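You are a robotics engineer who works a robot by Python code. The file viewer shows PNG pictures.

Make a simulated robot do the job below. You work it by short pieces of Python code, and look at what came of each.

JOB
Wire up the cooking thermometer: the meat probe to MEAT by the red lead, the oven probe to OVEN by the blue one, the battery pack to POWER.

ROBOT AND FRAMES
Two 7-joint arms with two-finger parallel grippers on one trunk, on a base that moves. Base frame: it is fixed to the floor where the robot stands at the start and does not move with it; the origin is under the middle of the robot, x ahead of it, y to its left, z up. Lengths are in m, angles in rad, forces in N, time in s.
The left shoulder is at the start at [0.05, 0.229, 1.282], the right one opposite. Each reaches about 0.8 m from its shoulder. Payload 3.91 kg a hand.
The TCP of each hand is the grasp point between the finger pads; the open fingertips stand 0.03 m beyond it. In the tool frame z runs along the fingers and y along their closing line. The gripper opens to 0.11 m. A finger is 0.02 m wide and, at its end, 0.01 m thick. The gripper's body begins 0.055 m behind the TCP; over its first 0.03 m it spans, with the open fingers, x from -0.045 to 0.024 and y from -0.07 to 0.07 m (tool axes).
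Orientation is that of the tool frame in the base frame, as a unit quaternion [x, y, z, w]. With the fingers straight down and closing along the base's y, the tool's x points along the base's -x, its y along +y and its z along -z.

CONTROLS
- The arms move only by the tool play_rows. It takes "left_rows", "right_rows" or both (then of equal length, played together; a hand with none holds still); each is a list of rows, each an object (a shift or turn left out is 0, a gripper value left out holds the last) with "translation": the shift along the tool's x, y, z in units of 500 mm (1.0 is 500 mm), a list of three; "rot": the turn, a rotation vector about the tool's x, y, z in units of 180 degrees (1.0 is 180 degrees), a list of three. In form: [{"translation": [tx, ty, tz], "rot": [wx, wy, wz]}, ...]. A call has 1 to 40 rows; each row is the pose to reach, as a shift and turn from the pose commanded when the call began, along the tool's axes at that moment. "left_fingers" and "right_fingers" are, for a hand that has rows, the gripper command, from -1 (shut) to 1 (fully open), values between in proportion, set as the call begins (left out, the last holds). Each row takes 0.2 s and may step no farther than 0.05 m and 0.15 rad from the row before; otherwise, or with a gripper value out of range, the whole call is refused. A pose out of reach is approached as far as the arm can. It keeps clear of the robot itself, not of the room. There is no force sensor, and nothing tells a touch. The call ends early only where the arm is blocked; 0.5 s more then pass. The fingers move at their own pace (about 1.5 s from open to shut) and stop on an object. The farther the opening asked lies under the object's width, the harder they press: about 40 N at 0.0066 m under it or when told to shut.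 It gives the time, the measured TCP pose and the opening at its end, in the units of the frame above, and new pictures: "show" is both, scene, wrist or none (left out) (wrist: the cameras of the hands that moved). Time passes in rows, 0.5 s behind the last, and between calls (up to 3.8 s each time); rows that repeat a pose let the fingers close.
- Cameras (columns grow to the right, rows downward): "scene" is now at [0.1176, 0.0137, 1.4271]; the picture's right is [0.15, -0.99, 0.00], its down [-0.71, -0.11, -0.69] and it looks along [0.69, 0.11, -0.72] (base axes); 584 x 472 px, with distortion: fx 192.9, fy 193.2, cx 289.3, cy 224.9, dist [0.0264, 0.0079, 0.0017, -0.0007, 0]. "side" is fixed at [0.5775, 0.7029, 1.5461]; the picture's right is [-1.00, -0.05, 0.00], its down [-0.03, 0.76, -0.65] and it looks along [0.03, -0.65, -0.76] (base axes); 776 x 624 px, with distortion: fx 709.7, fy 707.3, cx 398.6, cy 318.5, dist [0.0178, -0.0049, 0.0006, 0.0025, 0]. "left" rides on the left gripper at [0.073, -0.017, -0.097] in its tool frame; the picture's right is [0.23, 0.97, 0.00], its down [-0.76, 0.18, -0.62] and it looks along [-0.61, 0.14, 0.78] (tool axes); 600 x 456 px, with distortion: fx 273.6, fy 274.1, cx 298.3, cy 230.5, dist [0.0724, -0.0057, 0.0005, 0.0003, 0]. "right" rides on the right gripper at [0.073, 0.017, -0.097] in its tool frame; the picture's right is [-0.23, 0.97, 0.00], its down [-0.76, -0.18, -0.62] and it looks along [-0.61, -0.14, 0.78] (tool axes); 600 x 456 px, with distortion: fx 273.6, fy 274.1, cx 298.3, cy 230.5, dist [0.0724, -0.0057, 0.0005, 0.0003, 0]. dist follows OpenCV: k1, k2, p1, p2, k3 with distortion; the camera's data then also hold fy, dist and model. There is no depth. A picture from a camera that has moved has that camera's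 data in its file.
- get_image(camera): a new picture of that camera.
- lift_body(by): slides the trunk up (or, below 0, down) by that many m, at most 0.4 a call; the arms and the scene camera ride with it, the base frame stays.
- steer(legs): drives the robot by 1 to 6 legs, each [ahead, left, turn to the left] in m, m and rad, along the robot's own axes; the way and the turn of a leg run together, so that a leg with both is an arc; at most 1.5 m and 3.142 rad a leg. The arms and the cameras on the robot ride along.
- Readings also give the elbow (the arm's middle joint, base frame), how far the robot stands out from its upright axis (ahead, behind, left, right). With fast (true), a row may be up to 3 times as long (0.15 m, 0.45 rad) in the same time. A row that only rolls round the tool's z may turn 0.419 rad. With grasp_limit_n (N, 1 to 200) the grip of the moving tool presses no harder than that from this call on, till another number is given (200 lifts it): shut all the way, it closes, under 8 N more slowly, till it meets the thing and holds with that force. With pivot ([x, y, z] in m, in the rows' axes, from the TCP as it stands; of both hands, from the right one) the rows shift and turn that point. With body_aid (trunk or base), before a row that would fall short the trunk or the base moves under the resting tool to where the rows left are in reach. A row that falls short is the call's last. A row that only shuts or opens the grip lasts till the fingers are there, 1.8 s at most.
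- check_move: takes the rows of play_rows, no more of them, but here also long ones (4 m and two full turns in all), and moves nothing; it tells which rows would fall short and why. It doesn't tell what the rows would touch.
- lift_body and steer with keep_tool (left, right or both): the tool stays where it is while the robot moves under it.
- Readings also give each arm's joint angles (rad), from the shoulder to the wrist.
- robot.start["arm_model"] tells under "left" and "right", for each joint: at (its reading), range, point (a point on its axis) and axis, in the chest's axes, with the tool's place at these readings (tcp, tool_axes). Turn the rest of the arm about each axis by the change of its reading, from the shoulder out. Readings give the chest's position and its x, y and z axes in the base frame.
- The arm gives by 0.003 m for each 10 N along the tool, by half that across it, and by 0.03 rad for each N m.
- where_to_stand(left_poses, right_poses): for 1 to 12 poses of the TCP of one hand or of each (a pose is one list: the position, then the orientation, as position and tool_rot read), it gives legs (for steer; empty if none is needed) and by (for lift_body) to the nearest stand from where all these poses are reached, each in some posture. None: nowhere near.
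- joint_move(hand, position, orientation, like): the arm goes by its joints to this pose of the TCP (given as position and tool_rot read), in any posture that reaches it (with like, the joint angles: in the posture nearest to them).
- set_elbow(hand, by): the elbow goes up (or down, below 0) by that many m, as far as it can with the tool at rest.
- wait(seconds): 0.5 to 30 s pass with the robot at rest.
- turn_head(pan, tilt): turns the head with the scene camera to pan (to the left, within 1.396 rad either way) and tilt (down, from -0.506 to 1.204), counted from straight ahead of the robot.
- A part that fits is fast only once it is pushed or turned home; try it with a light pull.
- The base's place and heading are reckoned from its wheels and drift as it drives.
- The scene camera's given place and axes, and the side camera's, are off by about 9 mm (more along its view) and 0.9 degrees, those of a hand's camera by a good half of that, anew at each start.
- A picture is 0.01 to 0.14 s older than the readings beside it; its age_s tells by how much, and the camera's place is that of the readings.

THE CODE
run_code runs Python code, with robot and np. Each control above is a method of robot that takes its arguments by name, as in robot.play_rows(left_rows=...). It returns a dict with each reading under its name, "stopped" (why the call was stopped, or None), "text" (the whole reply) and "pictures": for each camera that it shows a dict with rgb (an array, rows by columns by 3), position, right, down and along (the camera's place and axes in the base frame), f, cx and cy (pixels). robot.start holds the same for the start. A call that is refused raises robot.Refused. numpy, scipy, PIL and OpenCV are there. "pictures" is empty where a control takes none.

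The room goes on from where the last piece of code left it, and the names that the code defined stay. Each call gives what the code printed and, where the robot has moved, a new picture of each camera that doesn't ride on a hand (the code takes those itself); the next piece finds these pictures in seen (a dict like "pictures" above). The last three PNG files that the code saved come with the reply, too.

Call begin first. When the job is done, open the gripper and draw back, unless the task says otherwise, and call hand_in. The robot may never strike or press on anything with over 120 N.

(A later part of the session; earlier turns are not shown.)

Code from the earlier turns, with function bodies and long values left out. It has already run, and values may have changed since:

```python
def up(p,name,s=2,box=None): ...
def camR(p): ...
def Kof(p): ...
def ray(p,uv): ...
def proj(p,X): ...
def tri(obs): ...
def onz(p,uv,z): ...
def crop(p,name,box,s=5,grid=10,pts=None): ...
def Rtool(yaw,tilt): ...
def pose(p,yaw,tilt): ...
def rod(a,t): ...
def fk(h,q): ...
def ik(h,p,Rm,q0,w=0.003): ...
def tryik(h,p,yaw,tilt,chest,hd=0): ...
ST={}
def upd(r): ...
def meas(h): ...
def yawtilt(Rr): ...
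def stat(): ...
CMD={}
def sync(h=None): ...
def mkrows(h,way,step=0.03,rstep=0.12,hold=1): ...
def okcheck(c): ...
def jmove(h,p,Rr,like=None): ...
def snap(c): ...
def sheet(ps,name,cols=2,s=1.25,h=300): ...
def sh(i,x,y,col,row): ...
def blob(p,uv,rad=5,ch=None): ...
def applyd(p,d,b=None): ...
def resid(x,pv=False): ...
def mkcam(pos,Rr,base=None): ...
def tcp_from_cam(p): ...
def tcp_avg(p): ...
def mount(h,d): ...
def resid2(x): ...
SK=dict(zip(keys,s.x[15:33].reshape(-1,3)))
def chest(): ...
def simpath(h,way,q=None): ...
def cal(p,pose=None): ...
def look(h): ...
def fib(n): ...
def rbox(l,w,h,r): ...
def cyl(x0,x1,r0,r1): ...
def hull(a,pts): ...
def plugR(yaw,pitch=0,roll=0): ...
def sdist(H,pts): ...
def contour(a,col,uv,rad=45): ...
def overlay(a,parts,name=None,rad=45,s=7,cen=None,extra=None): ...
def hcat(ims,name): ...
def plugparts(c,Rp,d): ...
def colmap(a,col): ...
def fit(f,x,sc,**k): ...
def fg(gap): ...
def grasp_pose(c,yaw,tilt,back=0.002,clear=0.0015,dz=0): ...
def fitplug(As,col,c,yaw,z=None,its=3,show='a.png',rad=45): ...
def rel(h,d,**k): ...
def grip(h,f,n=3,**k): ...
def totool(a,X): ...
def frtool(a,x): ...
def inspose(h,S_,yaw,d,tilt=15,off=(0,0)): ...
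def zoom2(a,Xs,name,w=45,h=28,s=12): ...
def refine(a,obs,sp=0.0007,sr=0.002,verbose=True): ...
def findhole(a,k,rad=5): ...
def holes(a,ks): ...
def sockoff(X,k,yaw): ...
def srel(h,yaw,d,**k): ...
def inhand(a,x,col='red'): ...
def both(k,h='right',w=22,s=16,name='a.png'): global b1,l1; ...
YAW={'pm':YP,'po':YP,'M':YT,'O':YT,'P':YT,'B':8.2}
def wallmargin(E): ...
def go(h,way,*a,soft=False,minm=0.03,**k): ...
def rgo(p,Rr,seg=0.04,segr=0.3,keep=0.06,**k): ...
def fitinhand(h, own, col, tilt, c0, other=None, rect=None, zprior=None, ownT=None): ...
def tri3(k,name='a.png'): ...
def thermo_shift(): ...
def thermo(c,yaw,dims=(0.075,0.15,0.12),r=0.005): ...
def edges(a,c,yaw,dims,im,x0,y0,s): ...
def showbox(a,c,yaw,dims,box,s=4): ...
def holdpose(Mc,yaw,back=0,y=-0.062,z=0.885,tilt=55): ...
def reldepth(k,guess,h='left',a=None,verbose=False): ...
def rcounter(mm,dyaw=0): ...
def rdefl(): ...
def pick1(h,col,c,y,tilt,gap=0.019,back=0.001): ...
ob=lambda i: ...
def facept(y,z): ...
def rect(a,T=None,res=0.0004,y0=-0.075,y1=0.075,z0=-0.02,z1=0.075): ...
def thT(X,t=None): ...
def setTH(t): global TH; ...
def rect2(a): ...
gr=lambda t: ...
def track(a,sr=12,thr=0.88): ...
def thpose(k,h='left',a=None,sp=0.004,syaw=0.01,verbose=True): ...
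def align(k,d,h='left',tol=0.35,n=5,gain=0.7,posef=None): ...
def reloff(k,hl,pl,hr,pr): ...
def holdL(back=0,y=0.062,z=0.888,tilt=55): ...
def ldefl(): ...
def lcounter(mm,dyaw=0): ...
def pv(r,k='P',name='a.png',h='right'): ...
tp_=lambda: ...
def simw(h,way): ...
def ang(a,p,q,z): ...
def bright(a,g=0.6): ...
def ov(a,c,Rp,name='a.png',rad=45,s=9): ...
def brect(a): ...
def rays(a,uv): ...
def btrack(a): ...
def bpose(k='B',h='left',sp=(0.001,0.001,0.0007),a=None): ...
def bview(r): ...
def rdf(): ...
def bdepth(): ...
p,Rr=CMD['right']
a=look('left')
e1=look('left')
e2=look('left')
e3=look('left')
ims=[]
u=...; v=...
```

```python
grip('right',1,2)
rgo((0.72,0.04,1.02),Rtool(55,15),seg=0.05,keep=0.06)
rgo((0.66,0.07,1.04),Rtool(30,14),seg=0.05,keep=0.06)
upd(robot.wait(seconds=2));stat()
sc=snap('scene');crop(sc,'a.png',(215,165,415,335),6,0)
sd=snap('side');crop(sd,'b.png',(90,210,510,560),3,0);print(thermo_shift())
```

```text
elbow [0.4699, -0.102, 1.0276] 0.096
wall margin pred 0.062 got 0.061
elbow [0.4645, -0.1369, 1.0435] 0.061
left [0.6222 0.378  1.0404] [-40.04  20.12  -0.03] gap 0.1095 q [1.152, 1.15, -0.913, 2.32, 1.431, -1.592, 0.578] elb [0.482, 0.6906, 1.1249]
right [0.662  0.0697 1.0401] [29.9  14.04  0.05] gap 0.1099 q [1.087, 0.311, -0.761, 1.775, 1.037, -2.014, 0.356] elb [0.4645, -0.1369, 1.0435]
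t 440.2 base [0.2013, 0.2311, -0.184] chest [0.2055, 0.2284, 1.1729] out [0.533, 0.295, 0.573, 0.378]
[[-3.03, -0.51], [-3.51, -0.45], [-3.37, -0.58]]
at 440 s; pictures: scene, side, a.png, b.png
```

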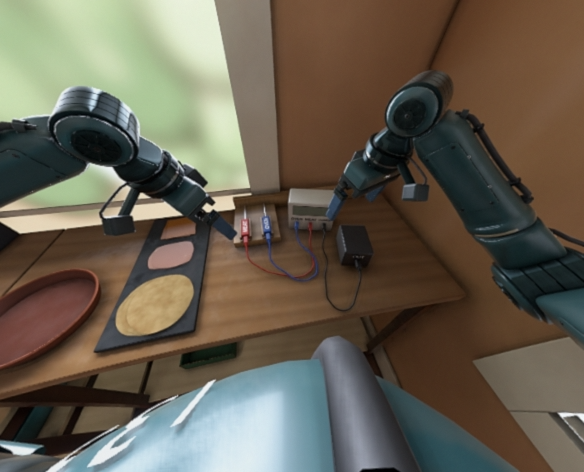

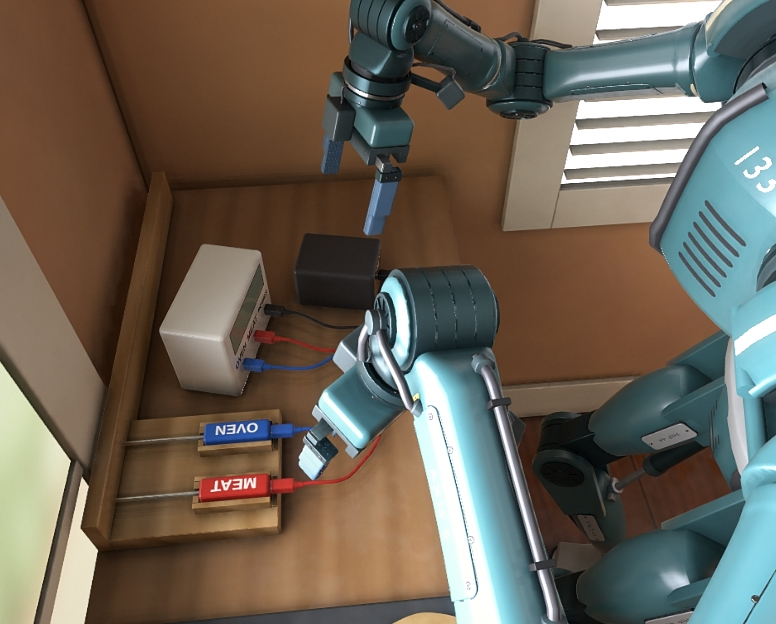

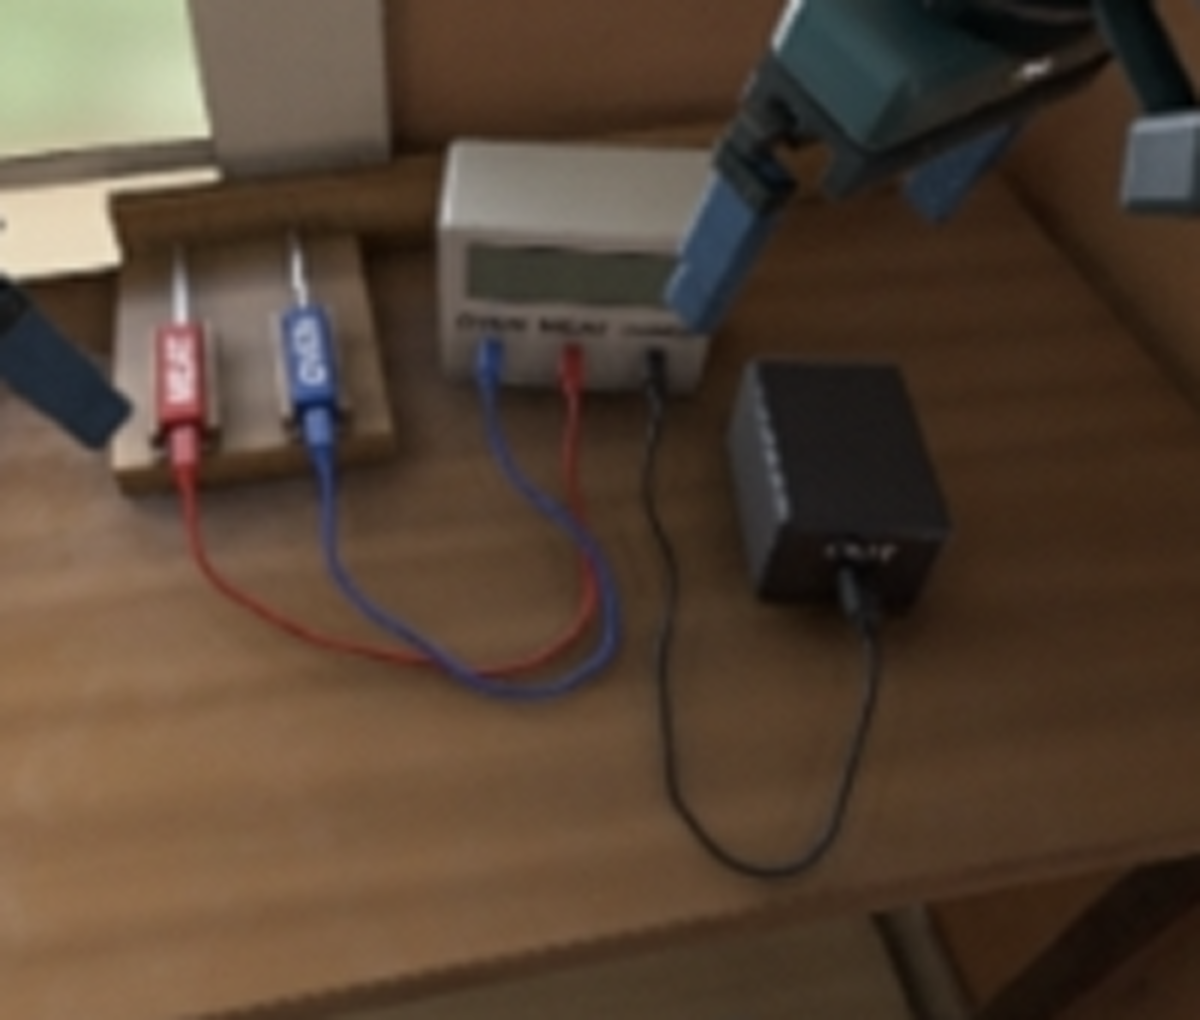

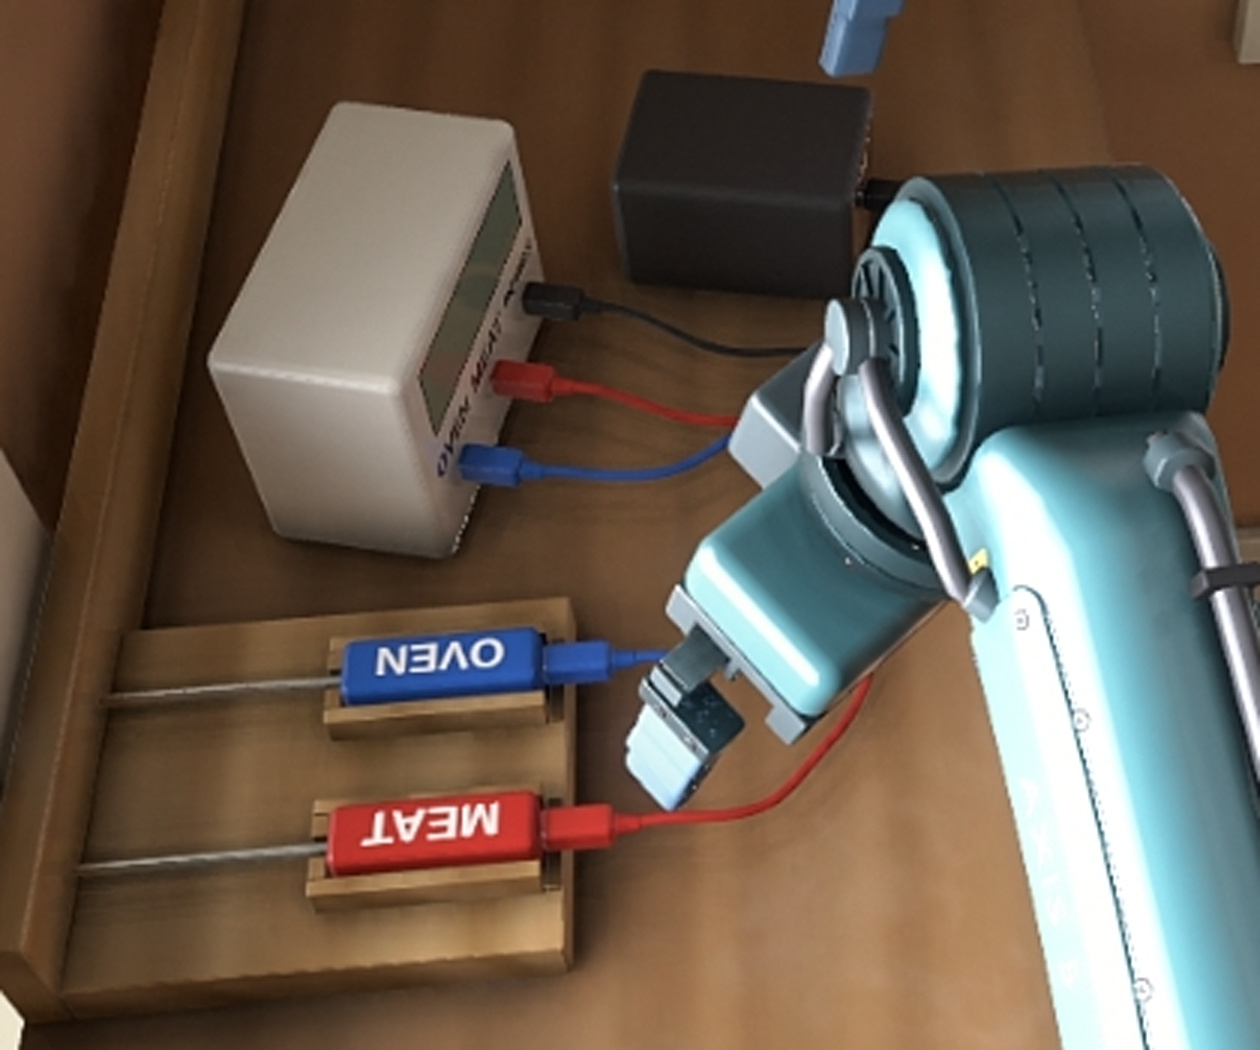

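Request:
hand_in()

```text
Handed in.
```

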